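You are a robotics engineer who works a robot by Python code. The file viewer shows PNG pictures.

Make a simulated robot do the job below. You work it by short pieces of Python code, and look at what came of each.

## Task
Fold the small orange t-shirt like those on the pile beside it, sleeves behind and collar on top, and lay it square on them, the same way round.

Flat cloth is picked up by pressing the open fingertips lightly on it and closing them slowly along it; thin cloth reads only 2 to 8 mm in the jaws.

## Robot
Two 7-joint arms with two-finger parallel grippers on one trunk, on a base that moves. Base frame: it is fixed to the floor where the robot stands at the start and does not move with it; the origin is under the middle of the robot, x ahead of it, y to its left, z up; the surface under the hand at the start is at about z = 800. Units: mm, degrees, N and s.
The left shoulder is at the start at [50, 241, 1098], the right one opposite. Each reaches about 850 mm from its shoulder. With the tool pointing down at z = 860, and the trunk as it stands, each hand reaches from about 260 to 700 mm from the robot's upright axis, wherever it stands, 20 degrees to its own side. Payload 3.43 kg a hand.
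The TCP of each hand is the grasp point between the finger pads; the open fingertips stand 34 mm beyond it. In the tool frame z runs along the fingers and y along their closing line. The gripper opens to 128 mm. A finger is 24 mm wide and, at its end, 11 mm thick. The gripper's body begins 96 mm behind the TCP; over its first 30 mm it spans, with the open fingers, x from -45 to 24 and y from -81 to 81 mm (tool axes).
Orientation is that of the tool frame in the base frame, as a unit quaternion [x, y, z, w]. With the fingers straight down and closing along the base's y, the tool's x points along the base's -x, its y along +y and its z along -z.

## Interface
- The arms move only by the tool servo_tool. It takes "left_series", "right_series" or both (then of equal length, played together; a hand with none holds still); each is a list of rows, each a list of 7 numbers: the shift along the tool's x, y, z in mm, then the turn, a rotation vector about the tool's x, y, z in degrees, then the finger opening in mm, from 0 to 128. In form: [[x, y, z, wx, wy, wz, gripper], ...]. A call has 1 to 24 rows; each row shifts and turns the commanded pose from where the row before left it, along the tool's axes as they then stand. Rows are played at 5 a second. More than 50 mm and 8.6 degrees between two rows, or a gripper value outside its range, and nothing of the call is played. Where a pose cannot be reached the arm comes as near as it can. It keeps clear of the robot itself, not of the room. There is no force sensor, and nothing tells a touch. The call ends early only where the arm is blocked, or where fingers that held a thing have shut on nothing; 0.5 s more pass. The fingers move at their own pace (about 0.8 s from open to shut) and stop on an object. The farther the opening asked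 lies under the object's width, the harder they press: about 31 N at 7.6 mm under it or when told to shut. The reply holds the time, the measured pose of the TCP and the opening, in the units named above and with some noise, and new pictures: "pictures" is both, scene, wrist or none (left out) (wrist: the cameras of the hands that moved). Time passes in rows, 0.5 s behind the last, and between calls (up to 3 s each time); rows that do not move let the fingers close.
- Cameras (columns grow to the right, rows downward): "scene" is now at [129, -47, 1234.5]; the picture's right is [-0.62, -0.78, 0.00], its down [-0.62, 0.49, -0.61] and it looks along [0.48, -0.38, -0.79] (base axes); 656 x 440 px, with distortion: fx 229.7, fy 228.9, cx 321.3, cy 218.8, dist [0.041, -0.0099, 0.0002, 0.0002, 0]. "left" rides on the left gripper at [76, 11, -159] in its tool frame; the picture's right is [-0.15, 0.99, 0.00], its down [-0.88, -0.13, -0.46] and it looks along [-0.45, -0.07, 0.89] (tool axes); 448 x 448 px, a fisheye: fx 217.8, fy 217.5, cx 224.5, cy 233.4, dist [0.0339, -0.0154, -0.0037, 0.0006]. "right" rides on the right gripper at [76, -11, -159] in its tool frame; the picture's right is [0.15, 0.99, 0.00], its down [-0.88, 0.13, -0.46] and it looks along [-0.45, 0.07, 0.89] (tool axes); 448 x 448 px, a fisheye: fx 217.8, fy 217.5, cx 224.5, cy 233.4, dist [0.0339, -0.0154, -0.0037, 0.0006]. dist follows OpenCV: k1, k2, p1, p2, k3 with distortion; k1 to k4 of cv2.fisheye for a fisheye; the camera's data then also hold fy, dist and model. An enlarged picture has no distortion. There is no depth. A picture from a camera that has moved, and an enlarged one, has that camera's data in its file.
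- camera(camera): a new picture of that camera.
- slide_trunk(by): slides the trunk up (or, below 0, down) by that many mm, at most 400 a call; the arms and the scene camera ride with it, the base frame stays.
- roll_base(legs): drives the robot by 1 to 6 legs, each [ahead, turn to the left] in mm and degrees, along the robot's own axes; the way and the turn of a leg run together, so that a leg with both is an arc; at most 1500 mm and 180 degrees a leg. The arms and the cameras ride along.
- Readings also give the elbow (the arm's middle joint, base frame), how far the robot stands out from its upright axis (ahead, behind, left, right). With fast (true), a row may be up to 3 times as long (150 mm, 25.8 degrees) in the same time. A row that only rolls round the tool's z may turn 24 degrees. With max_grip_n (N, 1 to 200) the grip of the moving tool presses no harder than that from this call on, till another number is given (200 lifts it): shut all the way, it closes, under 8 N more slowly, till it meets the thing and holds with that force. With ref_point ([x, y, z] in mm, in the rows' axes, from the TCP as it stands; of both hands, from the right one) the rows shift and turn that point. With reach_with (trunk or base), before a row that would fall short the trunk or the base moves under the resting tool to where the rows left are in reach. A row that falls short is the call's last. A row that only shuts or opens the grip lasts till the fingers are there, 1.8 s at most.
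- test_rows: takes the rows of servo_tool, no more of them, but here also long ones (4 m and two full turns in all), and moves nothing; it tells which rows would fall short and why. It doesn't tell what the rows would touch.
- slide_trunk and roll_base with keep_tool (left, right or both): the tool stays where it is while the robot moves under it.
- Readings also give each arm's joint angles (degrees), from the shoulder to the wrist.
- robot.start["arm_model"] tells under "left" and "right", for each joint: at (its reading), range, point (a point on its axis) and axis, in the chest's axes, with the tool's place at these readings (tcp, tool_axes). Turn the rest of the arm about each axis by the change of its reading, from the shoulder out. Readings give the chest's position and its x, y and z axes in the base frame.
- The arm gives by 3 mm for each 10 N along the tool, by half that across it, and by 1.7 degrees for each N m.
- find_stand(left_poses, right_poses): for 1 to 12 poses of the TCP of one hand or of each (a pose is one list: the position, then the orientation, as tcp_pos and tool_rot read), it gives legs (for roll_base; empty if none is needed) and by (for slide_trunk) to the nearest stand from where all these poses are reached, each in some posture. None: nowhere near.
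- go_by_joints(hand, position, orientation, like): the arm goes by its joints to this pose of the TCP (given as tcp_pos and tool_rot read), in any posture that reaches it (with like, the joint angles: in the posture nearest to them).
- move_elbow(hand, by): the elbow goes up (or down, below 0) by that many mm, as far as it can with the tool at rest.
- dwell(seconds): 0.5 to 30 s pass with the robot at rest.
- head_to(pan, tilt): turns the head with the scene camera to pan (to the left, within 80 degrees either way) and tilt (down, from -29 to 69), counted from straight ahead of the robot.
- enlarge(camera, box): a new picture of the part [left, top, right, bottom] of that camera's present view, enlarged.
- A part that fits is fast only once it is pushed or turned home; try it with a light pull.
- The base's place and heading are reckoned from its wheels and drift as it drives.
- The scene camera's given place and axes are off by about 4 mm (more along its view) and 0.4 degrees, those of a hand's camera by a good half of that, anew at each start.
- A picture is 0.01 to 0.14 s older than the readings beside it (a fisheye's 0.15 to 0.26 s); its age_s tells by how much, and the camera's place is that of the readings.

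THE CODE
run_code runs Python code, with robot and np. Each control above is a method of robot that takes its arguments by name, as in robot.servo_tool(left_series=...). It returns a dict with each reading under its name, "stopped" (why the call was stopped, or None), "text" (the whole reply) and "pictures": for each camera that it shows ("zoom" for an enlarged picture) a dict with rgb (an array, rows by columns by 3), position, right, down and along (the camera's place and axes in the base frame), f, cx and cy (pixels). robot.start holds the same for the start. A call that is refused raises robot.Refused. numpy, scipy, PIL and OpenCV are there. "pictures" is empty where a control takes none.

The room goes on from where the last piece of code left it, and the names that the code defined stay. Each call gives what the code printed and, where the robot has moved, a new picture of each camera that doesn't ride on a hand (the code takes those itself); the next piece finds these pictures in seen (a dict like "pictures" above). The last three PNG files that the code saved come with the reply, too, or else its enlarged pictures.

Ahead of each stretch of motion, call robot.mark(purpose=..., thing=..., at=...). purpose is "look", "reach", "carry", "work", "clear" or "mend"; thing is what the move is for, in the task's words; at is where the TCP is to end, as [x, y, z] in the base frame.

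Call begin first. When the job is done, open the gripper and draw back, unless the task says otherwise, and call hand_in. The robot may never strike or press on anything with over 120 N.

Request:
begin()

```text
The code runs in /workdir/runs/start0.
time: 0.0
left_tcp_pos: [439.4, -36.5, 1042.8]
left_tool_rot: [-0.001, 1.0, 0.0, 0.001]
left_grip_width: 128.1
left_joint angles: [112.6, 3.4, -86.7, 74.0, -69.3, 100.2, -106.7]
left_elbow: [336.0, 239.0, 1219.0]
right_tcp_pos: [312.5, -310.3, 1141.4]
right_tool_rot: [0.0, 1.0, 0.001, 0.0]
right_grip_width: 128.1
right_joint angles: [-3.2, 127.8, 37.6, 108.3, -42.5, 102.8, -141.7]
right_elbow: [77.0, -479.0, 1296.0]
trunk travel left (down, up): [-269.0, 132.0]
robot x, y, heading: [-0.5, 2.6, -0.1]
stands out: [480.0, 280.0, 300.0, 550.0]
chest position: [0.0, -0.0, 1098.0]
chest axes: [[1.0, 0.0, 0.0], [0.0, 1.0, 0.0], [0.0, 0.0, 1.0]]
head pan, tilt: [-38.6, 52.4]
at 0 s; pictures: scene
```

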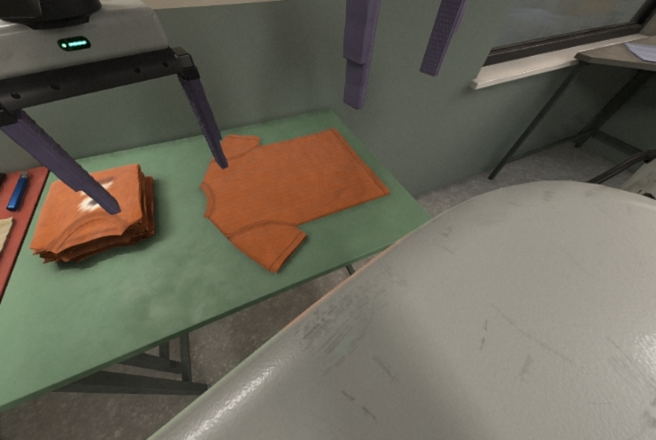

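```python
import numpy as np, cv2
from PIL import Image
print(robot.start.keys())
print(robot.start['text'])
for k,v in robot.start['pictures'].items(): print(k,{a:b for a,b in v.items() if a!='rgb'})
L=robot.camera(camera='left'); R=robot.camera(camera='right')
for r in (L,R):
    for k,v in r['pictures'].items():
        print(k,{a:b for a,b in v.items() if a!='rgb'})
        Image.fromarray(v['rgb']).resize((896,896),Image.LANCZOS).save(k+'.png')
Z=robot.enlarge(camera='scene',box=[10,100,410,300])
v=Z['pictures']['zoom'];print({a:b for a,b in v.items() if a!='rgb'}, v['rgb'].shape)
Image.fromarray(v['rgb']).save('z.png')
print(robot.start['arm_model'])
```

```text
dict_keys(['stopped', 'text', 'time', 'left_tcp_pos', 'left_tool_rot', 'left_grip_width', 'left_joint angles', 'left_elbow', 'right_tcp_pos', 'right_tool_rot', 'right_grip_width', 'right_joint angles', 'right_elbow', 'trunk travel left (down, up)', 'robot x, y, heading', 'stands out', 'chest position', 'chest axes', 'head pan, tilt', 'pictures', 'arm_model'])
time: 0.0
left_tcp_pos: [439.4, -36.5, 1042.8]
left_tool_rot: [-0.001, 1.0, 0.0, 0.001]
left_grip_width: 128.1
left_joint angles: [112.6, 3.4, -86.7, 74.0, -69.3, 100.2, -106.7]
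left_elbow: [336.0, 239.0, 1219.0]
right_tcp_pos: [312.5, -310.3, 1141.4]
right_tool_rot: [0.0, 1.0, 0.001, 0.0]
right_grip_width: 128.1
right_joint angles: [-3.2, 127.8, 37.6, 108.3, -42.5, 102.8, -141.7]
right_elbow: [77.0, -479.0, 1296.0]
trunk travel left (down, up): [-269.0, 132.0]
robot x, y, heading: [-0.5, 2.6, -0.1]
stands out: [480.0, 280.0, 300.0, 550.0]
chest position: [0.0, -0.0, 1098.0]
chest axes: [[1.0, 0.0, 0.0], [0.0, 1.0, 0.0], [0.0, 0.0, 1.0]]
head pan, tilt: [-38.6, 52.4]
scene {'position': array([ 129. ,  -47. , 1234.5]), 'right': array([-0.6244, -0.7811,  0.    ]), 'down': array([-0.6192,  0.495 , -0.6095]), 'along': array([ 0.4761, -0.3806, -0.7928]), 'f': 229.7, 'cx': 321.3, 'cy': 218.8, 'fy': 228.9, 'dist': array([ 0.041 , -0.0099,  0.0002,  0.0002,  0.    ]), 'model': 'radial', 'age_s': 0.031}
right {'position': array([ 236.4, -320.9, 1300.8]), 'right': array([-0.1463,  0.9892,  0.0028]), 'down': array([0.8813, 0.129 , 0.4547]), 'along': array([ 0.4495,  0.069 , -0.8906]), 'f': 217.8, 'cx': 224.5, 'cy': 233.4, 'fy': 217.5, 'dist': array([ 0.0339, -0.0154, -0.0037,  0.0006]), 'model': 'fisheye', 'age_s': 0.25}
left {'position': array([ 362.7,  -26. , 1201.9]), 'right': array([0.1437, 0.9897, 0.0016]), 'down': array([ 0.8814, -0.1287,  0.4546]), 'along': array([ 0.4501, -0.0638, -0.8907]), 'f': 217.8, 'cx': 224.5, 'cy': 233.4, 'fy': 217.5, 'dist': array([ 0.0339, -0.0154, -0.0037,  0.0006]), 'model': 'fisheye', 'age_s': 0.162}
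left {'position': array([ 362.7,  -26. , 1201.9]), 'right': array([0.1437, 0.9897, 0.0016]), 'down': array([ 0.8814, -0.1287,  0.4546]), 'along': array([ 0.4501, -0.0638, -0.8907]), 'f': 217.8, 'cx': 224.5, 'cy': 233.4, 'fy': 217.5, 'dist': array([ 0.0339, -0.0154, -0.0037,  0.0006]), 'model': 'fisheye', 'age_s': 0.162}
right {'position': array([ 236.4, -320.9, 1300.8]), 'right': array([-0.1463,  0.9892,  0.0028]), 'down': array([0.8813, 0.129 , 0.4547]), 'along': array([ 0.4495,  0.069 , -0.8906]), 'f': 217.8, 'cx': 224.5, 'cy': 233.4, 'fy': 217.5, 'dist': array([ 0.0339, -0.0154, -0.0037,  0.0006]), 'model': 'fisheye', 'age_s': 0.25}
{'position': array([ 129. ,  -47. , 1234.5]), 'right': array([-0.6244, -0.7811,  0.    ]), 'down': array([-0.6192,  0.495 , -0.6095]), 'along': array([ 0.4761, -0.3806, -0.7928]), 'f': 388.9, 'cx': 506.6, 'cy': 253.1, 'age_s': 0.031} (444, 656, 3)
{'left': {'at': [112.63, 3.37, -86.75, 74.03, -69.31, 100.24, -106.68], 'range': [[-66.0, 170.0], [-23.0, 147.0], [-147.0, 147.0], [2.0, 144.0], [-164.0, 164.0], [-115.0, 115.0], [-172.0, 172.0]], 'point': [[50.0, 176.8, 0.0], [50.0, 241.2, 0.0], [135.7, 246.6, 35.7], [336.3, 239.4, 120.6], [381.1, 155.6, 144.6], [439.2, -36.6, 180.8], [439.3, -36.5, 125.8]], 'axis': [[0.0, -1.0, 0.0], [-0.3847, 0.0, 0.923], [-0.9214, -0.0588, -0.3841], [0.3872, -0.0566, -0.9203], [-0.2846, 0.942, -0.1777], [0.9572, 0.2894, 0.001], [-0.001, -0.0003, 1.0]], 'slides': [False, False, False, False, False, False, False], 'tcp': [439.4, -36.5, -55.2], 'tool_axes': [[-1.0, -0.0024, -0.001], [-0.0024, 1.0, 0.0003], [0.001, 0.0003, -1.0]]}, 'right': {'at': [-3.17, 127.75, 37.56, 108.35, -42.54, 102.82, -141.74], 'range': [[-66.0, 170.0], [-23.0, 147.0], [-147.0, 147.0], [2.0, 144.0], [-164.0, 164.0], [-115.0, 115.0], [-172.0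, 172.0]], 'point': [[50.0, -176.7, 0.0], [50.0, -241.1, 0.0], [53.2, -314.7, 56.9], [76.9, -478.8, 198.3], [156.2, -433.5, 234.0], [312.4, -310.5, 279.4], [312.5, -310.4, 224.4]], 'axis': [[0.0, -1.0, 0.0], [-0.9985, 0.0, 0.0554], [0.0339, -0.7906, 0.6113], [-0.574, 0.4854, 0.6595], [0.7659, 0.6032, 0.2227], [-0.6188, 0.7855, 0.0006], [0.0003, 0.001, -1.0]], 'slides': [False, False, False, False, False, False, False], 'tcp': [312.5, -310.3, 43.4], 'tool_axes': [[-1.0, 0.0005, -0.0003], [0.0005, 1.0, 0.001], [0.0003, 0.001, -1.0]]}}
at 0 s; pictures: left.png, right.png, z.png
```

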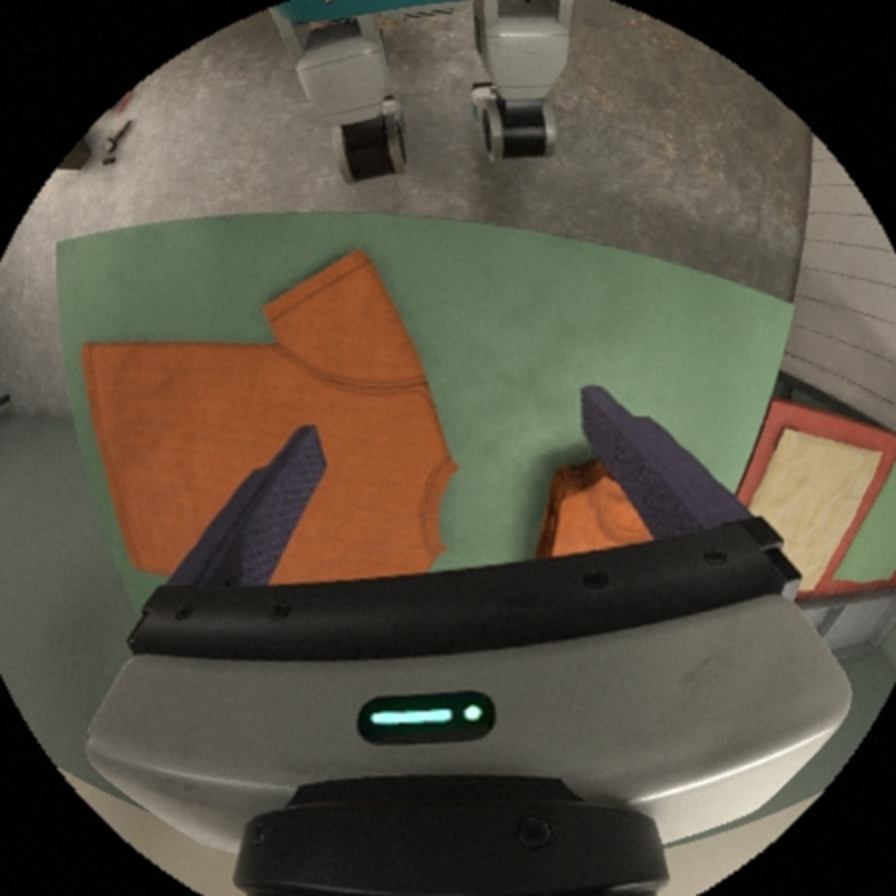

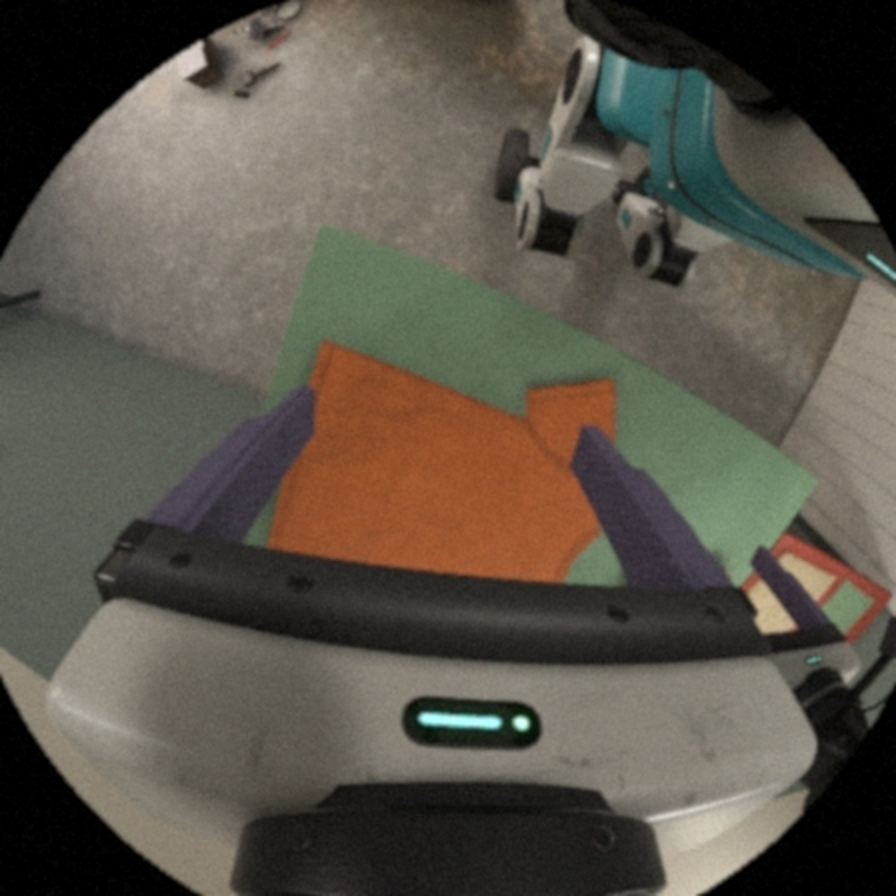

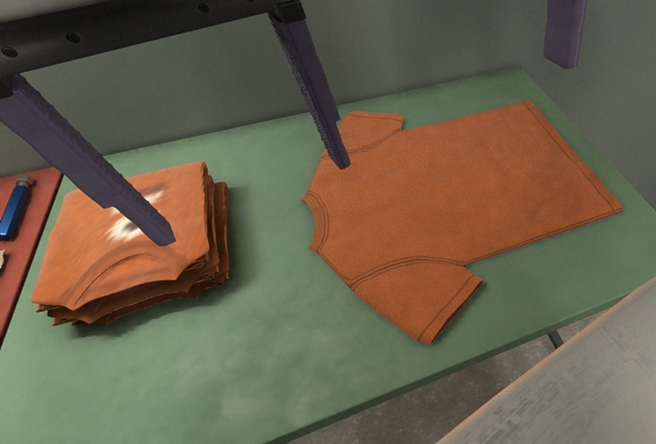

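```python
from scipy.spatial.transform import Rotation as Rot
def rays(c,px):
    px=np.array(px,float).reshape(-1,1,2)
    K=np.array([[c['f'],0,c['cx']],[0,c.get('fy',c['f']),c['cy']],[0,0,1]])
    m=c.get('model')
    if m=='fisheye': u=cv2.fisheye.undistortPoints(px,K,np.array(c['dist']))
    elif m: u=cv2.undistortPoints(px,K,np.array(c['dist']))
    else: u=cv2.undistortPoints(px,K,None)
    u=u.reshape(-1,2)
    d=u[:,:1]*c['right']+u[:,1:]*c['down']+c['along']
    return d/np.linalg.norm(d,axis=1,keepdims=True)
def onz(c,px,z):
    d=rays(c,px); t=(z-c['position'][2])/d[:,2]
    return c['position']+d*t[:,None]
def proj(c,P):
    P=np.array(P,float).reshape(-1,3)-c['position']
    q=np.stack([P@c['right'],P@c['down'],P@c['along']],1)
    m=c.get('model'); fy=c.get('fy',c['f'])
    if m=='fisheye':
        r=np.hypot(q[:,0],q[:,1]); th=np.arctan2(r,q[:,2]); k=c['dist']
        td=th*(1+k[0]*th**2+k[1]*th**4+k[2]*th**6+k[3]*th**8)
        x=q[:,0]/r*td; y=q[:,1]/r*td
    else:
        x=q[:,0]/q[:,2]; y=q[:,1]/q[:,2]
        if m:
            k=c['dist']; r2=x*x+y*y; s=1+k[0]*r2+k[1]*r2**2+k[4]*r2**3
            x,y=x*s+2*k[2]*x*y+k[3]*(r2+2*x*x), y*s+k[2]*(r2+2*y*y)+2*k[3]*x*y
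        x=np.where(q[:,2]>0,x,1e3)
    return np.stack([x*c['f']+c['cx'],y*fy+c['cy']],1)
def ortho(c,z,xr=(150,800),yr=(-650,350),s=1.0,grid=True,name=None):
    xs=np.arange(xr[1],xr[0],-1/s); ys=np.arange(yr[1],yr[0],-1/s)
    X,Y=np.meshgrid(xs,ys,indexing='ij')
    p=proj(c,np.stack([X.ravel(),Y.ravel(),np.full(X.size,z)],1)).astype(np.float32)
    im=cv2.remap(c['rgb'],p[:,0].reshape(X.shape),p[:,1].reshape(X.shape),cv2.INTER_CUBIC)
    if grid:
        g=im.copy()
        for x in range(int(np.ceil(xr[0]/50)*50),xr[1],50):
            r=int(round((xr[1]-x)*s)); cv2.line(g,(0,r),(im.shape[1],r),(255,255,255),1); cv2.putText(im,str(x),(2,r-2),0,0.4,(255,255,0),1);cv2.putText(g,str(x),(2,r-2),0,0.4,(255,255,0),1)
        for y in range(int(np.ceil(yr[0]/50)*50),yr[1],50):
            r=int(round((yr[1]-y)*s)); cv2.line(g,(r,0),(r,im.shape[0]),(255,255,255),1); cv2.putText(im,str(y),(r+2,12),0,0.4,(255,255,0),1);cv2.putText(g,str(y),(r+2,12),0,0.4,(255,255,0),1)
        im=cv2.addWeighted(im,0.75,g,0.25,0)
    if name: Image.fromarray(im).save(name)
    return im
def tri(obs):
    A=np.zeros((3,3));b=np.zeros(3)
    for c,p in obs:
        d=rays(c,p)[0];M=np.eye(3)-np.outer(d,d);A+=M;b+=M@c['position']
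    P=np.linalg.solve(A,b)
    return P,[np.round(proj(c,P)[0]-p,1) for c,p in obs]
def zoom(cam,box,name=None,k=1):
    v=robot.enlarge(camera=cam,box=box)['pictures']['zoom']
    if name:
        im=Image.fromarray(v['rgb']); im.resize((int(im.width*k),int(im.height*k)),Image.LANCZOS).save(name)
    return v
np.set_printoptions(suppress=True,precision=1)
S0=robot.start['pictures']['scene'];L0=L['pictures']['left'];R0=R['pictures']['right'];Z0=Z['pictures']['zoom']
Zp=zoom('scene',[20,150,180,280],'zp.png',1.5)
Zs=zoom('scene',[185,115,400,285],'zs.png',1.5)
ortho(Z0,800,s=1.2,name='o.png');
```

```text
at 0 s; pictures: zp.png, zs.png, o.png
```

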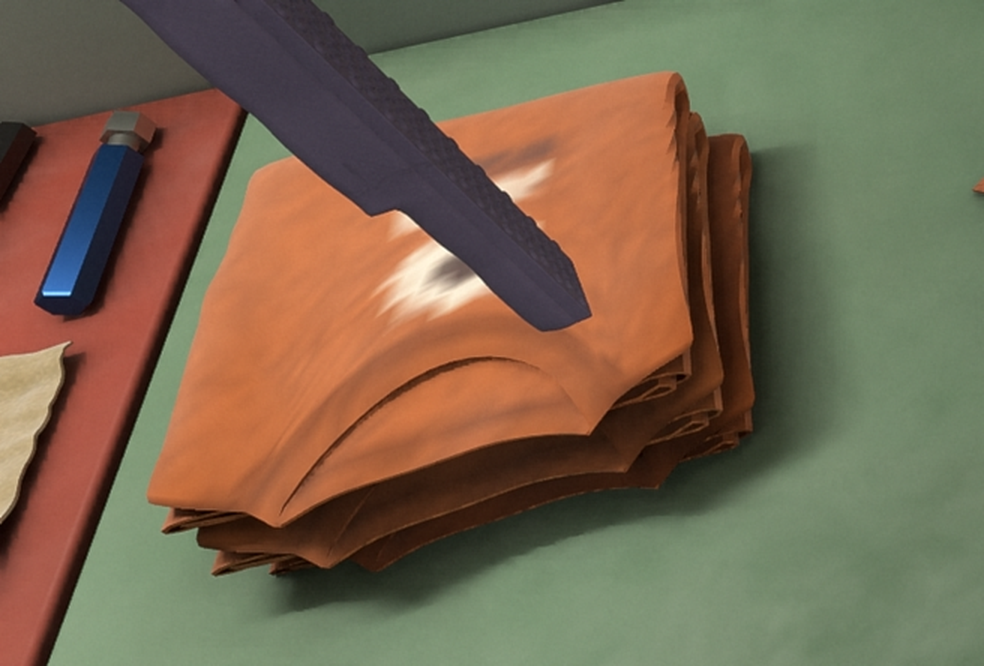

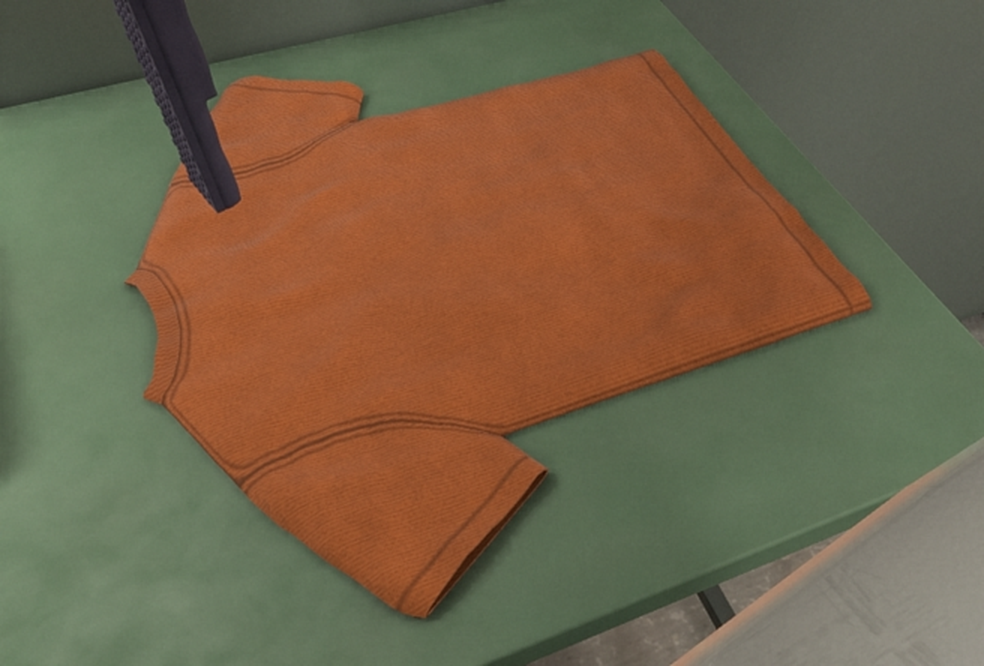

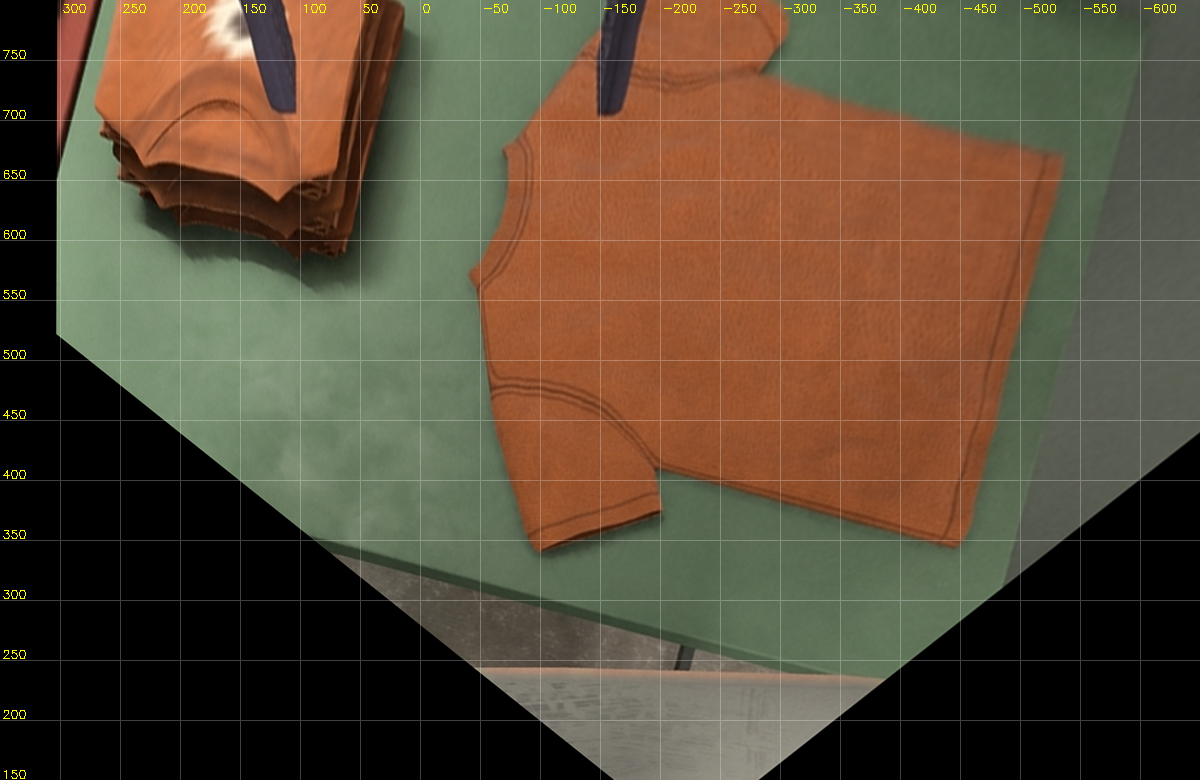

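```python
def h(p,k): return (np.array(p,float)+0.5)/k-0.5
pts={'sleeveTop':((360,252),(426,617),(613,379)),'sleeveBot':((265,309),(548,470),(527,388)),'armpit':((278,343),(503,435),(527,417)),'hemN':((85,344),(870,306),(324,341)),'hemF':((135,568),(652,51),None),'colN':((458,467),(145,398),None),'colF':((446,549),(125,282),None)}
for k,(a,b,c) in pts.items():
    o=[(L0,h(a,2)),(Zs,h(b,1.5))]
    if c: o.append((R0,h(c,2)))
    print(k,*tri(o))
ortho(Z0,800,xr=(200,1000),yr=(-700,400),s=1.0,name='o.png');
ortho(L0,800,xr=(150,1000),yr=(-700,500),s=0.9,name='o2.png');
ortho(R0,800,xr=(150,1000),yr=(-700,500),s=0.9,name='o3.png');
```

```text
sleeveTop [ 340.  -100.6  799.6] [array([ 1. , -0.8]), array([ 1.8, -1.5]), array([-0.2,  0.4])]
sleeveBot [ 372.6 -204.1  797.7] [array([ 0.4, -0.4]), array([2.6, 0.6]), array([0.2, 1. ])]
armpit [ 407.7 -197.1  801.2] [array([ 0.6, -0.5]), array([ 2.5, -0.1]), array([0.1, 0.8])]
hemN [ 346.  -452.4  796.6] [array([0.6, 0.1]), array([ 2.1, -1.2]), array([ 0.4, -0. ])]
hemF [ 653.3 -520.1  813.1] [array([ 0.4, -0.3]), array([ 0.4, -1.2])]
colN [562.5 -43.2 807.5] [array([ 1.2, -0.3]), array([ 2.4, -1.7])]
colF [659.6 -70.1 813.4] [array([ 1. , -0.4]), array([ 2. , -1.6])]
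at 0 s; pictures: o.png, o2.png, o3.png
```

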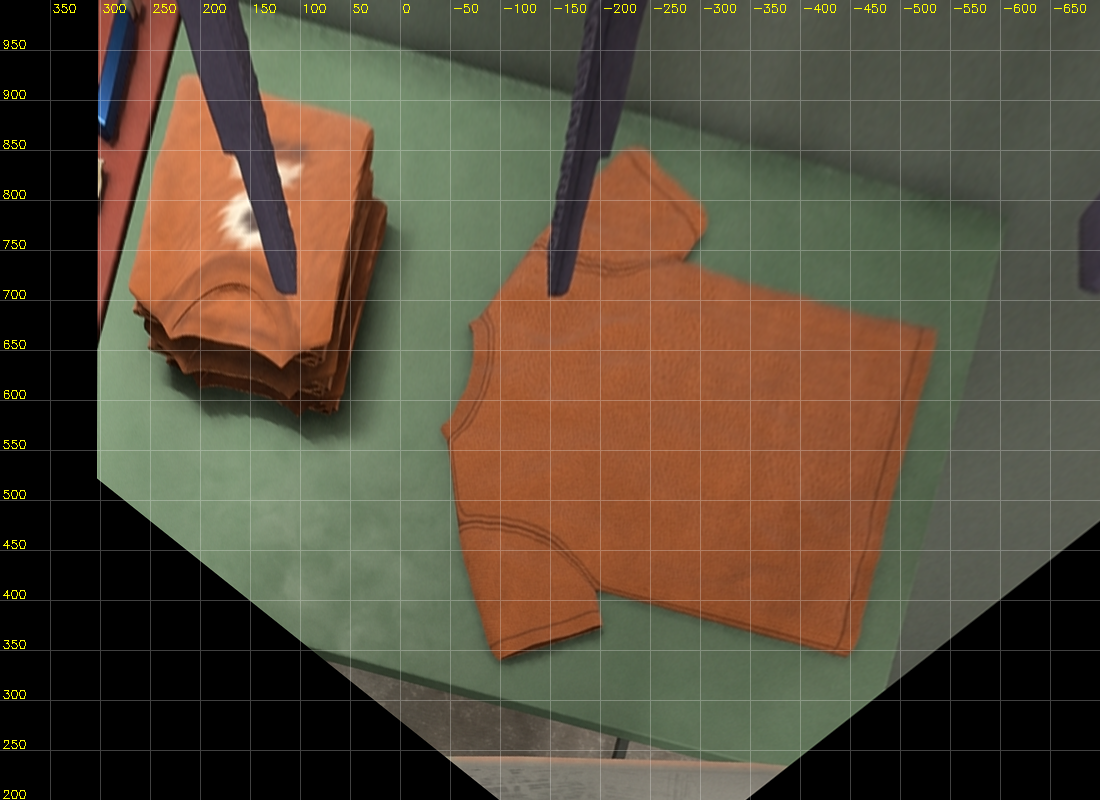

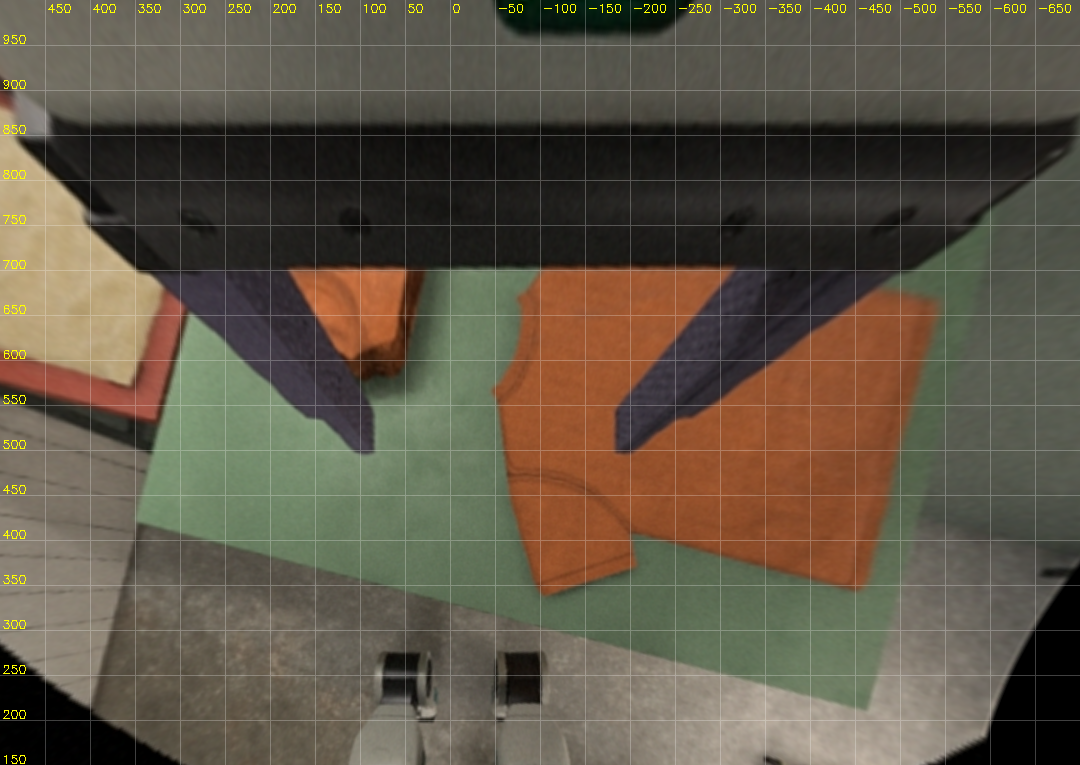

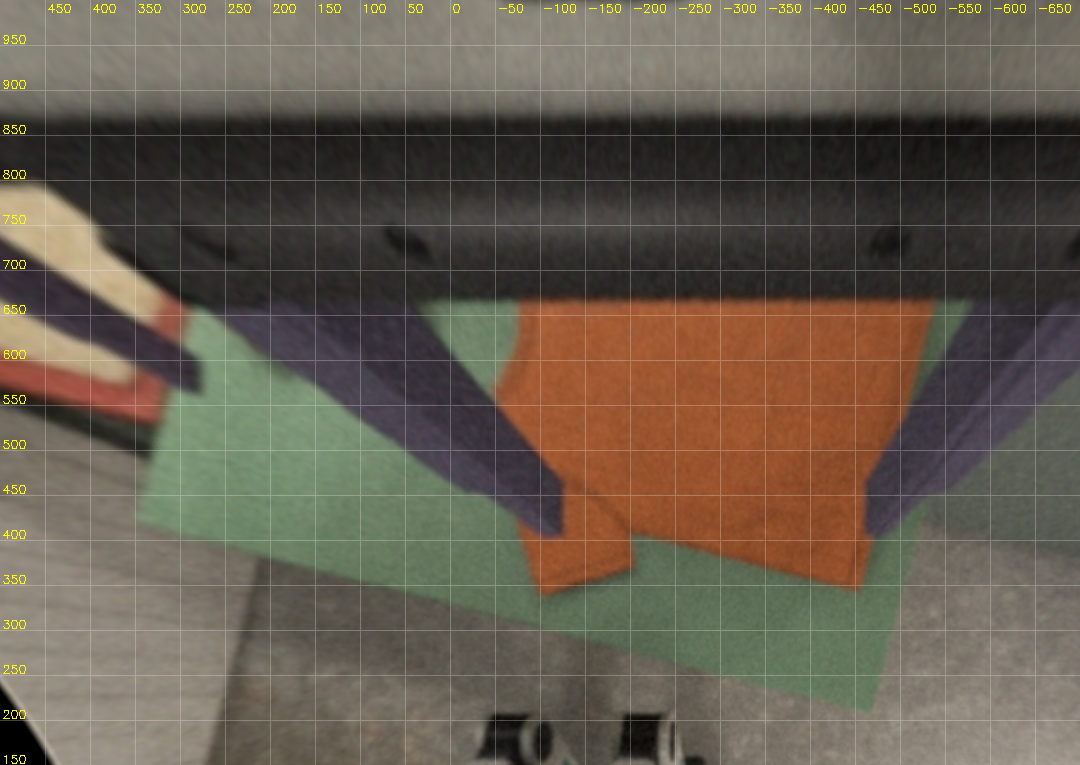

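```python
Lp=zoom('left',[255,215,335,295],'lp.png',2)
print(Lp['rgb'].shape)
Zp2=zoom('scene',[75,200,165,270],'zp2.png',1.6)
TH=np.radians(-14.3)
U=np.array([np.cos(TH),np.sin(TH),0]);V=np.array([-np.sin(TH),np.cos(TH),0]);W=np.array([0,0,1.])
T2B=np.stack([U,V,W],1)
def tb(p): return np.array(p,float)@T2B.T
def bt(p): return np.array(p,float)@T2B
def camT(c):
    d=dict(c)
    for k in ('position','right','down','along'): d[k]=bt(c[k])
    return d
ortho(camT(Z0),802,xr=(280,960),yr=(-480,500),s=1.2,name='o.png');
```

```text
(448, 448, 3)
at 0 s; pictures: lp.png, zp2.png, o.png
```

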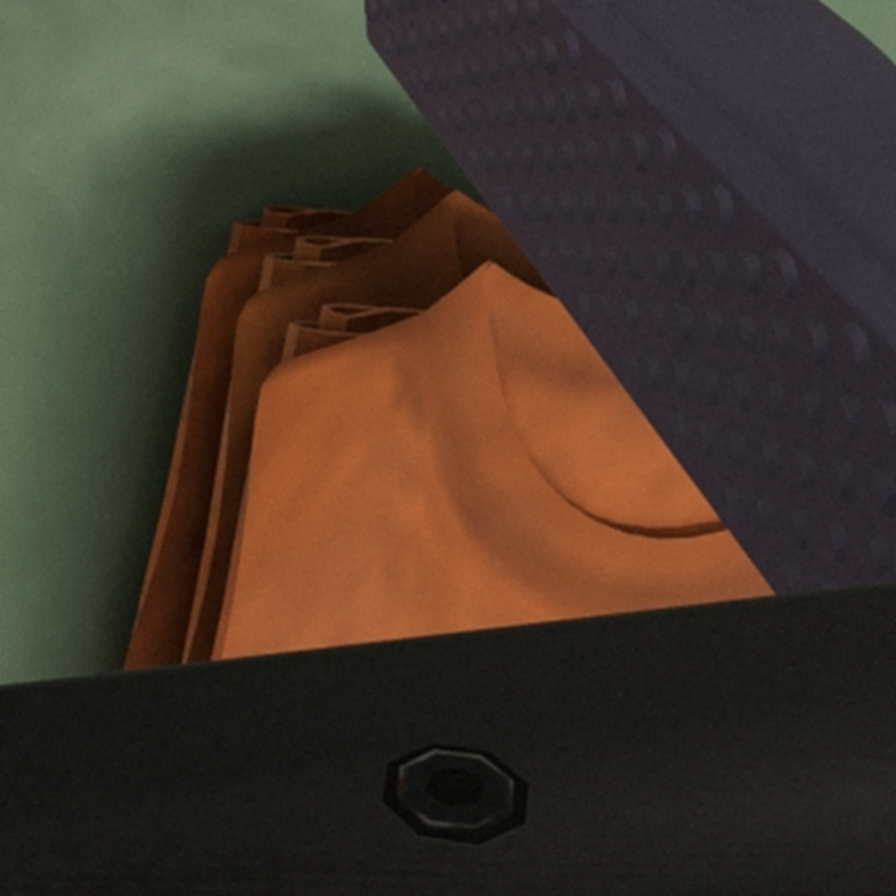

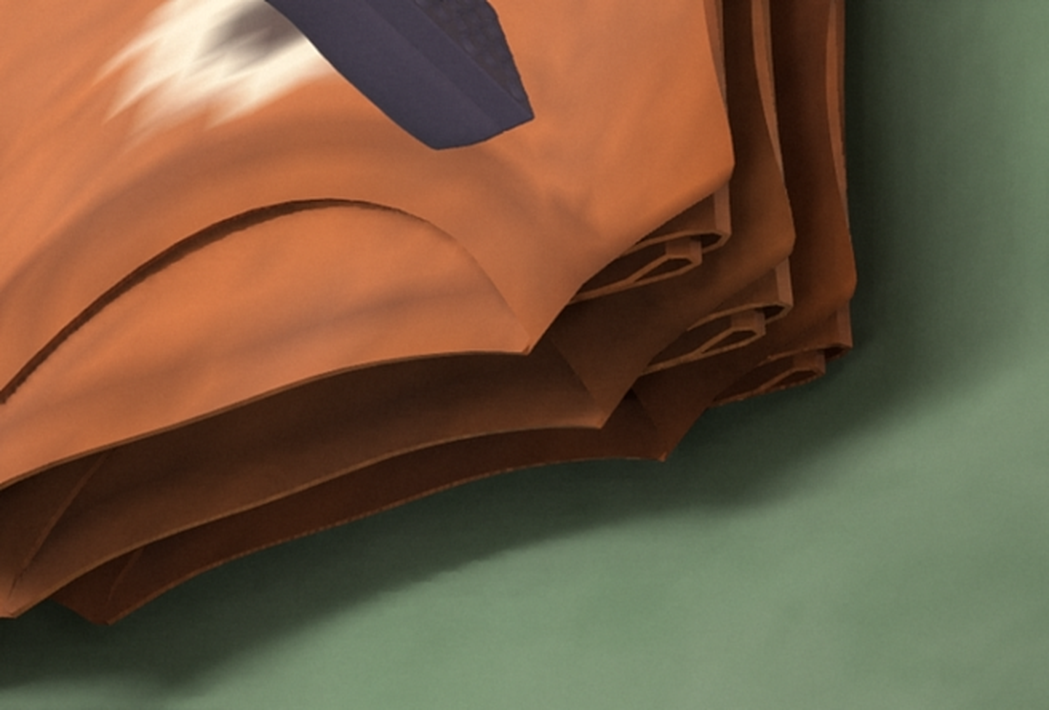

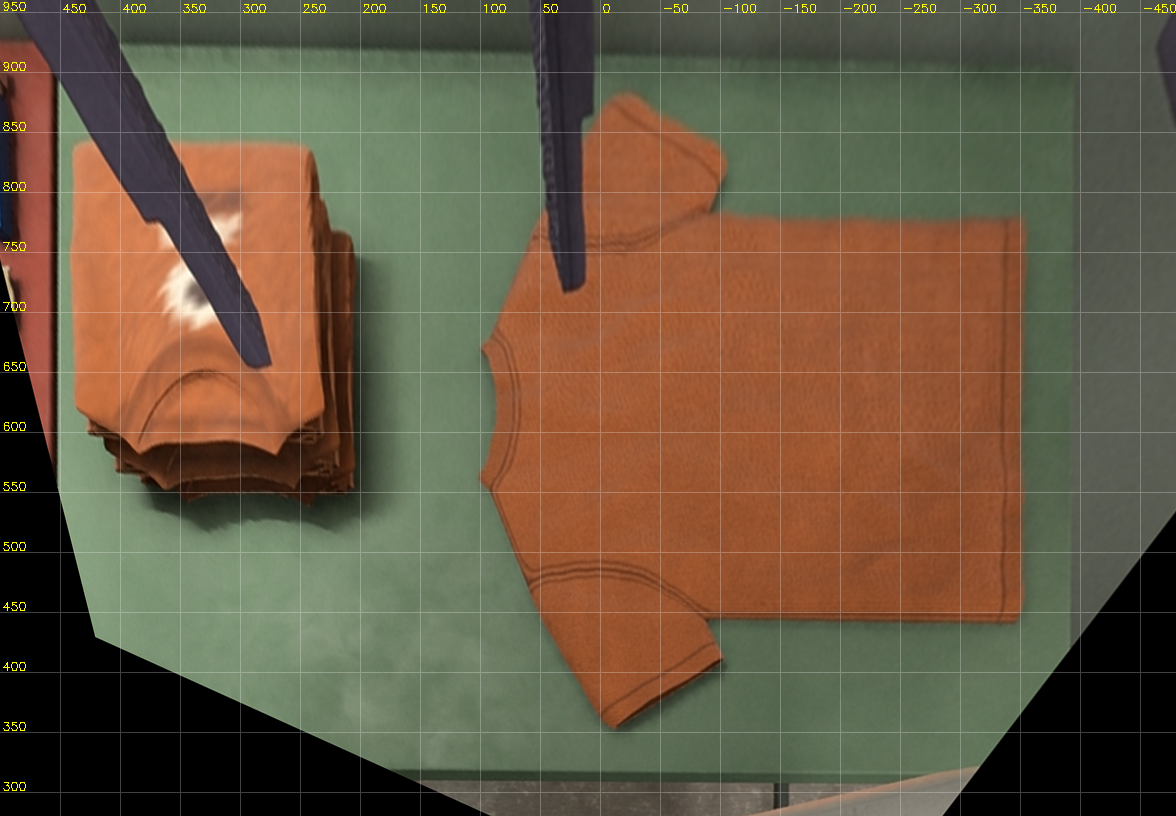

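```python
for a,b in [((491,262),(528,351)),((457,190),(601,427)),((419,168),(664,459)),((263,385),(731,175)),((322,306),(700,262))]:
    P,e=tri([(Lp,h(a,2)),(Zp2,h(b,1.6))]);print(P,bt(P),e)
for z in (850,855,860,865):
    print(z,bt(onz(Zp,h([(150,497),(255,172),(672,72),(690,345),(590,433),(280,526)],1.5),z))[:,:2].round().tolist())
print(bt(onz(Zp,h([(750,432),(748,165),(660,487)],1.5),802)))
```

```text
[572.   97.1 851.8] [530.3 235.4 851.8] [array([ 6. , -0.2]), array([ 8.3, -2.5])]
[567.2  97.6 830.6] [525.6 234.7 830.6] [array([ 6.3, -0.3]), array([ 8.6, -2.9])]
[571.6  96.1 811.3] [530.1 234.3 811.3] [array([ 6.2, -0.4]), array([ 8.5, -3. ])]
[591.6  53.9 853.9] [560.  198.4 853.9] [array([ 7.4, -0.8]), array([ 9.5, -3.6])]
[579.7  66.8 847.2] [545.2 207.9 847.2] [array([ 6.4, -0.5]), array([ 8.5, -3.1])]
850 [[567.0, 386.0], [758.0, 388.0], [757.0, 214.0], [564.0, 204.0], [532.0, 238.0], [533.0, 339.0]]
855 [[562.0, 381.0], [750.0, 383.0], [749.0, 211.0], [558.0, 201.0], [527.0, 235.0], [528.0, 335.0]]
860 [[556.0, 376.0], [742.0, 378.0], [741.0, 208.0], [553.0, 198.0], [522.0, 232.0], [523.0, 330.0]]
865 [[551.0, 371.0], [734.0, 372.0], [733.0, 206.0], [547.0, 195.0], [517.0, 229.0], [517.0, 326.0]]
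[[553.2 206.4 802. ]
 [735.9 205.1 802. ]
 [538.5 241.4 802. ]]
at 0 s; pictures: none, as the robot has not moved
```

```python
a=ortho(L0,800,xr=(-100,500),yr=(-500,400),s=0.9);b=ortho(R0,800,xr=(-100,500),yr=(-500,400),s=0.9)
Image.fromarray(np.vstack([a,b])).save('o.png')
zoom('right',[230,0,448,190],'rz.png',2)
zoom('scene',[0,230,400,440],'under.png',1.5)
def Rdown(yaw,tilt=0,tdir=0):
    # table-frame orientation: fingers down, tool y along +v at yaw 0; tilt: fingers point toward azimuth tdir
    R0_=np.array([[-1,0,0],[0,1,0],[0,0,-1.]])
    Rz=Rot.from_euler('z',yaw,degrees=True).as_matrix()
    ax=np.array([np.sin(np.radians(tdir)),-np.cos(np.radians(tdir)),0])
    return Rot.from_rotvec(ax*np.radians(tilt)).as_matrix()@Rz@R0_
def poseB(p,Rm): return list(tb(p))+list(Rot.from_matrix(T2B@Rm).as_quat())
print(Rdown(0,30,0)[:,2])
def fl(x): return [float(a) for a in x]
for lp,rp in [([(860,-30,832)],[(768,-330,832)]),([(860,-30,832),(375,-30,832)],[(768,-330,832),(455,-330,832)])]:
    r=robot.find_stand(left_poses=[fl(poseB(p,Rdown(0))) for p in lp],right_poses=[fl(poseB(p,Rdown(0))) for p in rp])
    print(r['text'])
```

```text
[ 0.5  0.  -0.9]
legs: None
by: None
legs: None
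by: None
at 0 s; pictures: scene, o.png, rz.png, under.png
```

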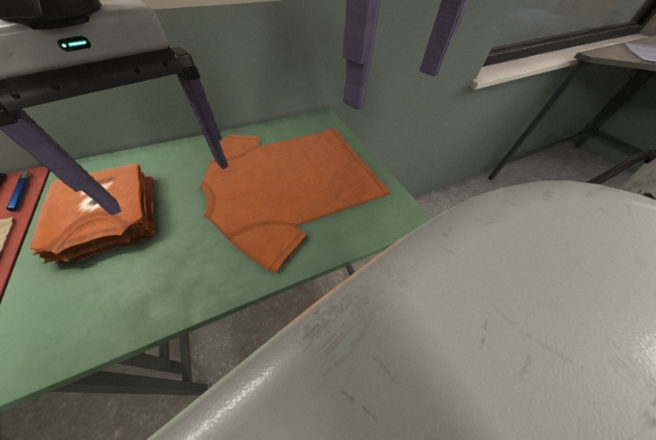

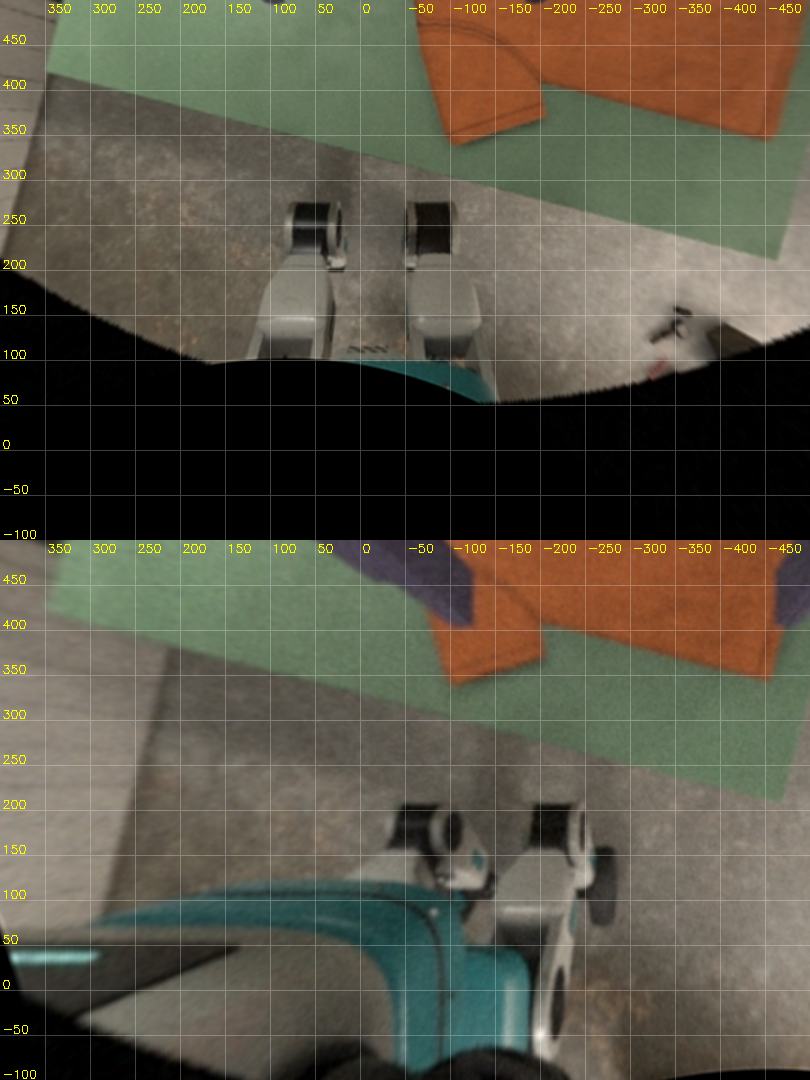

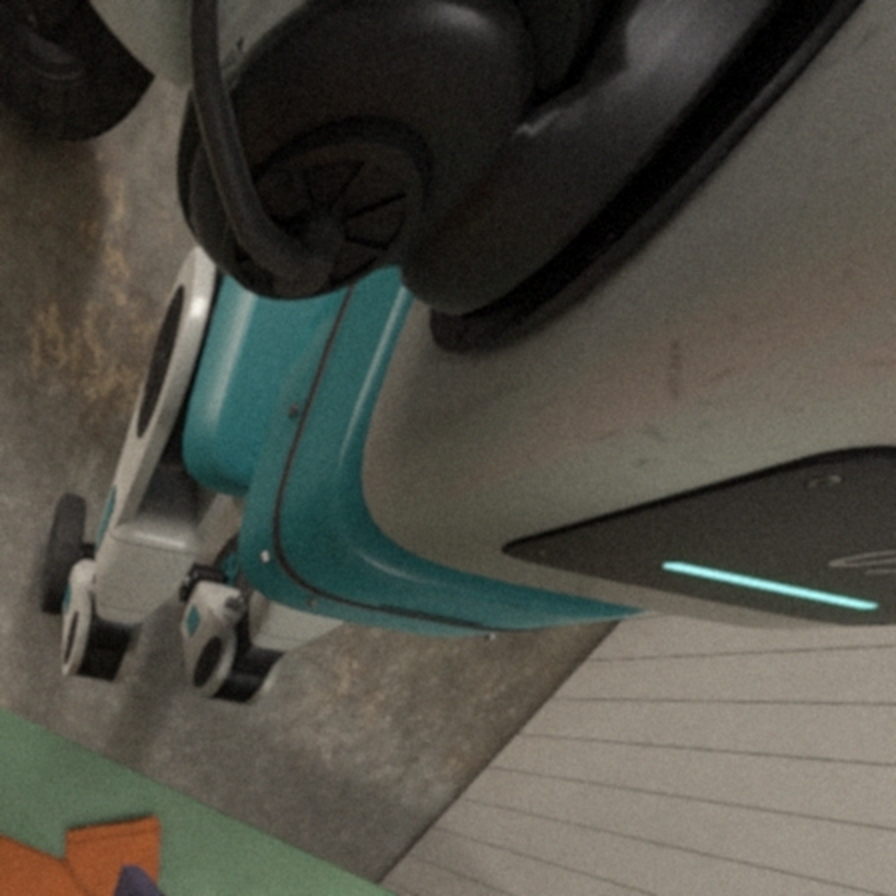

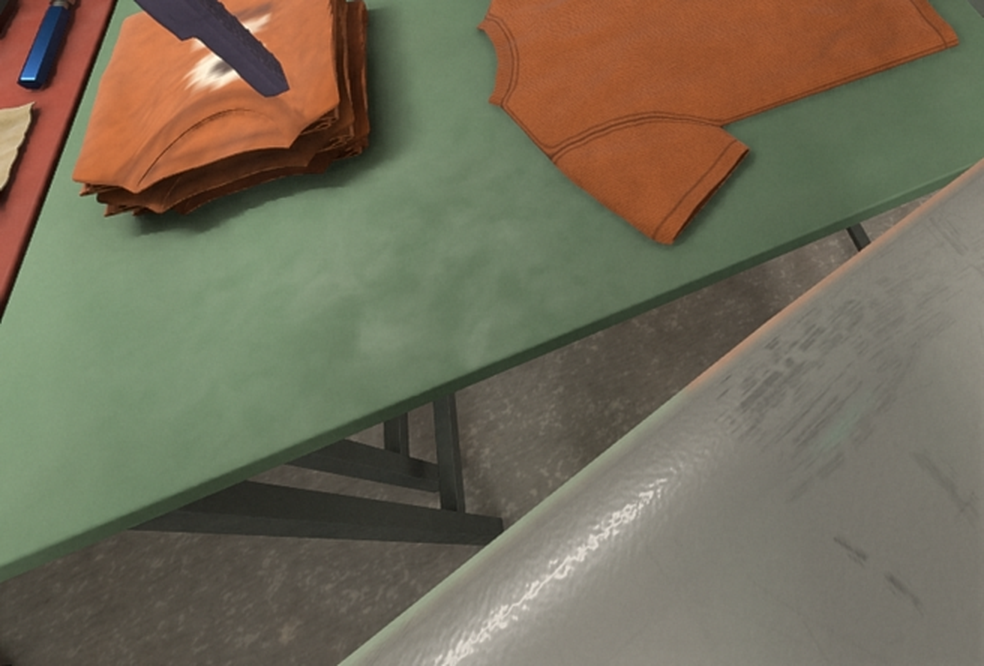

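```python
from scipy.optimize import least_squares
AM=robot.start['arm_model']
def fk(hand,q,full=False):
    m=AM[hand];Rm=np.eye(3);t=np.zeros(3);pts=[]
    for i in range(7):
        a=np.array(m['axis'][i]);a=a/np.linalg.norm(a);p=np.array(m['point'][i])
        pts.append(Rm@p+t)
        Ri=Rot.from_rotvec(a*np.radians(q[i]-m['at'][i])).as_matrix()
        t=Rm@(p-Ri@p)+t;Rm=Rm@Ri
    P=Rm@np.array(m['tcp'])+t;Ro=Rm@np.array(m['tool_axes']).T
    return (P,Ro,np.array(pts)) if full else (P,Ro)
def ik(hand,P,Rm,q0,w=0.02):
    rg=np.array(AM[hand]['range']);lo=rg[:,0]+2;hi=rg[:,1]-2
    q0=np.clip(q0,lo+.1,hi-.1)
    def f(q):
        p,r=fk(hand,q)
        return np.concatenate([p-P,Rot.from_matrix(r@Rm.T).as_rotvec(degrees=True)*4,w*(q-q0)])
    s=least_squares(f,q0,bounds=(lo,hi),max_nfev=60)
    return s.x,np.linalg.norm(s.fun[:6])
def toChest(p,Rm,stand,zc=1098):
    Rs=Rot.from_euler('z',stand[2],degrees=True).as_matrix()
    return Rs.T@(np.array(p,float)-[stand[0],stand[1],zc]),Rs.T@Rm
Q0={h_:np.array(AM[h_]['at']) for h_ in AM}
def chain(hand,poses,stand,q=None,zc=1098):
    q=Q0[hand] if q is None else q
    for p,Rm in poses:
        P,Rc=toChest(p,Rm,stand,zc);q,e=ik(hand,P,Rc,q)
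        print(hand,np.round(p),'err %.1f'%e,q.round(),'elb',fk(hand,q,True)[2][3].round())
    return q
for st in [(80,-130,-5),(100,-150,0)]:
    print(st)
    chain('left',[((420,0,950),Rdown(45)),((372,-20,832),Rdown(90)),((523,-20,960),Rdown(90,15,180)),((675,-20,845),Rdown(90,30,180))],st)
    chain('right',[((420,-300,950),Rdown(-45)),((465,-335,832),Rdown(-90)),((523,-335,890),Rdown(-90,15,180)),((590,-335,845),Rdown(-90,30,180))],st)
for st in [(165,-180,0),(150,-180,-10),(160,-130,-5)]:
    print(st)
    chain('left',[((600,0,950),Rdown(45)),((858,-25,832),Rdown(90)),((858,-25,832),Rdown(60,15,0))],st)
    chain('right',[((600,-300,950),Rdown(-45)),((760,-335,832),Rdown(-90))],st)
print(bt(onz(seen['scene'],[(205,388),(183,372),(353,272)],0)))
```

```text
(80, -130, -5)
left [420   0 950] err 0.0 [113.  47. -95. 128. -71.  89. -49.] elb [261. 452.  86.]
left [372 -20 832] err 0.0 [  97.   41. -105.  138.  -94.   79.   12.] elb [295. 430.  27.]
left [523 -20 960] err 0.0 [102.  33. -91.  90. -66. 103. -25.] elb [315. 394.  56.]
left [675 -20 845] err 32.5 [ 87.  -2. -97.   8. -76. 109. -74.] elb [358. 209. -19.]
right [ 420 -300  950] err 0.0 [-45. 145.  58. 122. -60.  71. -69.] elb [ 245. -405.  178.]
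right [ 465 -335  832] err 0.0 [-61. 145.  49. 115. -76.  60. -27.] elb [ 286. -407.  116.]
right [ 523 -335  890] err 31.4 [-64. 145.  59.  95. -59.  79. -46.] elb [ 292. -405.  106.]
right [ 590 -335  845] err 112.3 [-64. 145.  50.  87. -50.  74. -58.] elb [ 292. -406.  104.]
(100, -150, 0)
left [420   0 950] err 0.0 [112.  45. -95. 129. -71.  89. -52.] elb [267. 446.  88.]
left [372 -20 832] err 0.0 [  97.   40. -104.  139.  -94.   79.    9.] elb [300. 424.  26.]
left [523 -20 960] err 0.0 [102.  30. -90.  91. -66. 103. -27.] elb [322. 381.  56.]
left [675 -20 845] err 31.2 [ 87.  -6. -97.   8. -77. 110. -75.] elb [356. 189. -19.]
right [ 420 -300  950] err 0.0 [-36. 145.  51. 129. -56.  65. -64.] elb [ 215. -406.  205.]
right [ 465 -335  832] err 0.0 [-53. 145.  40. 124. -76.  53. -19.] elb [ 267. -408.  146.]
right [ 523 -335  890] err 2.8 [-64. 145.  58.  97. -58.  81. -40.] elb [ 292. -405.  106.]
right [ 590 -335  845] err 79.8 [-64. 145.  48.  87. -48.  76. -55.] elb [ 292. -407.  103.]
(165, -180, 0)
left [600   0 950] err 0.0 [108.  43. -96. 106. -76.  92. -72.] elb [280. 437.  72.]
left [858 -25 832] err 26.6 [  88.   -4. -100.    8.  -81.   82.  -79.] elb [358. 200. -15.]
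left [858 -25 832] err 0.0 [  90.   10. -102.   38.  -88.   70.  -91.] elb [359. 276.  -3.]
right [ 600 -300  950] err 12.6 [-64. 145.  74. 106. -70.  82. -68.] elb [ 291. -403.  111.]
right [ 760 -335  832] err 85.2 [-64. 145.  49.  91. -68.  52. -46.] elb [ 292. -407.  103.]
(150, -180, -10)
left [600   0 950] err 0.0 [109.  57. -96. 112. -77.  95. -70.] elb [227. 490.  58.]
left [858 -25 832] err 7.5 [  88.    7. -100.    8.  -80.   85.  -79.] elb [360. 259. -15.]
left [858 -25 832] err 0.0 [  92.   28. -102.   54.  -91.   69.  -83.] elb [332. 371.   3.]
right [ 600 -300  950] err 72.1 [-64. 145.  74. 107. -71.  71. -77.] elb [ 291. -403.  111.]
right [ 760 -335  832] err 157.0 [-64. 145.  53.  97. -72.  44. -48.] elb [ 292. -406.  104.]
(160, -130, -5)
left [600   0 950] err 0.0 [109.  42. -97. 107. -75.  91. -65.] elb [283. 432.  76.]
left [858 -25 832] err 21.0 [  88.   -3. -100.    8.  -81.   83.  -74.] elb [358. 205. -15.]
left [858 -25 832] err 0.0 [  91.   13. -103.   43.  -89.   70.  -83.] elb [357. 290.   0.]
right [ 600 -300  950] err 12.0 [-64. 145.  73. 102. -70.  82. -77.] elb [ 291. -403.  111.]
right [ 760 -335  832] err 98.0 [-64. 145.  49.  90. -68.  51. -52.] elb [ 292. -407.  103.]
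[[ 375.5  421.3    0. ]
 [ 474.8  501.6    0. ]
 [ 574.5 -411.3    0. ]]
at 0 s; pictures: none, as the robot has not moved
```

```python
robot.mark(purpose='reach',thing='near side of the orange t-shirt',at=fl(tb((372,-20,832))))
r=robot.roll_base(legs=[[0,-33],[98,10]])
print(r['text'])
r=robot.head_to(pan=5,tilt=52)
print(r['text'])
ST=r
S1=r['pictures']['scene']
Z1=zoom('scene',[130,90,530,330],'z.png',1.5)
ortho(camT(Z1),802,xr=(280,960),yr=(-480,500),s=1.2,name='o.png');
```

```text
time: 3.3
left_tcp_pos: [478.7, -248.3, 1042.8]
left_tool_rot: [0.195, 0.981, 0.0, 0.0]
left_grip_width: 128.1
left_joint angles: [112.6, 3.4, -86.7, 74.1, -69.3, 100.3, -106.7]
left_elbow: [490.0, 46.0, 1218.0]
right_tcp_pos: [256.0, -452.5, 1141.2]
right_tool_rot: [0.197, 0.98, 0.001, 0.0]
right_grip_width: 128.1
right_joint angles: [-3.2, 127.7, 37.5, 108.3, -42.6, 102.8, -141.8]
right_elbow: [-27.0, -517.0, 1296.0]
trunk travel left (down, up): [-269.0, 132.0]
robot x, y, heading: [86.5, -46.3, -22.8]
stands out: [480.0, 280.0, 300.0, 550.0]
chest position: [87.1, -45.5, 1098.0]
chest axes: [[0.9227, -0.3854, -0.0002], [0.3854, 0.9227, 0.0], [0.0001, -0.0001, 1.0]]
head pan, tilt: [-38.6, 52.4]
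time: 4.8
left_tcp_pos: [478.7, -248.3, 1042.9]
left_tool_rot: [0.195, 0.981, 0.0, 0.001]
left_grip_width: 128.1
left_joint angles: [112.6, 3.4, -86.7, 74.1, -69.3, 100.3, -106.7]
left_elbow: [490.0, 46.0, 1218.0]
right_tcp_pos: [256.1, -452.5, 1141.2]
right_tool_rot: [0.197, 0.98, 0.001, 0.0]
right_grip_width: 128.1
right_joint angles: [-3.2, 127.7, 37.6, 108.3, -42.6, 102.8, -141.8]
right_elbow: [-26.0, -517.0, 1296.0]
trunk travel left (down, up): [-269.0, 132.0]
robot x, y, heading: [86.7, -46.3, -22.8]
stands out: [480.0, 280.0, 300.0, 550.0]
chest position: [87.2, -45.5, 1098.0]
chest axes: [[0.9228, -0.3853, 0.0], [0.3853, 0.9228, 0.0], [0.0, 0.0, 1.0]]
head pan, tilt: [4.9, 52.0]
at 5 s; pictures: scene, z.png, o.png
```

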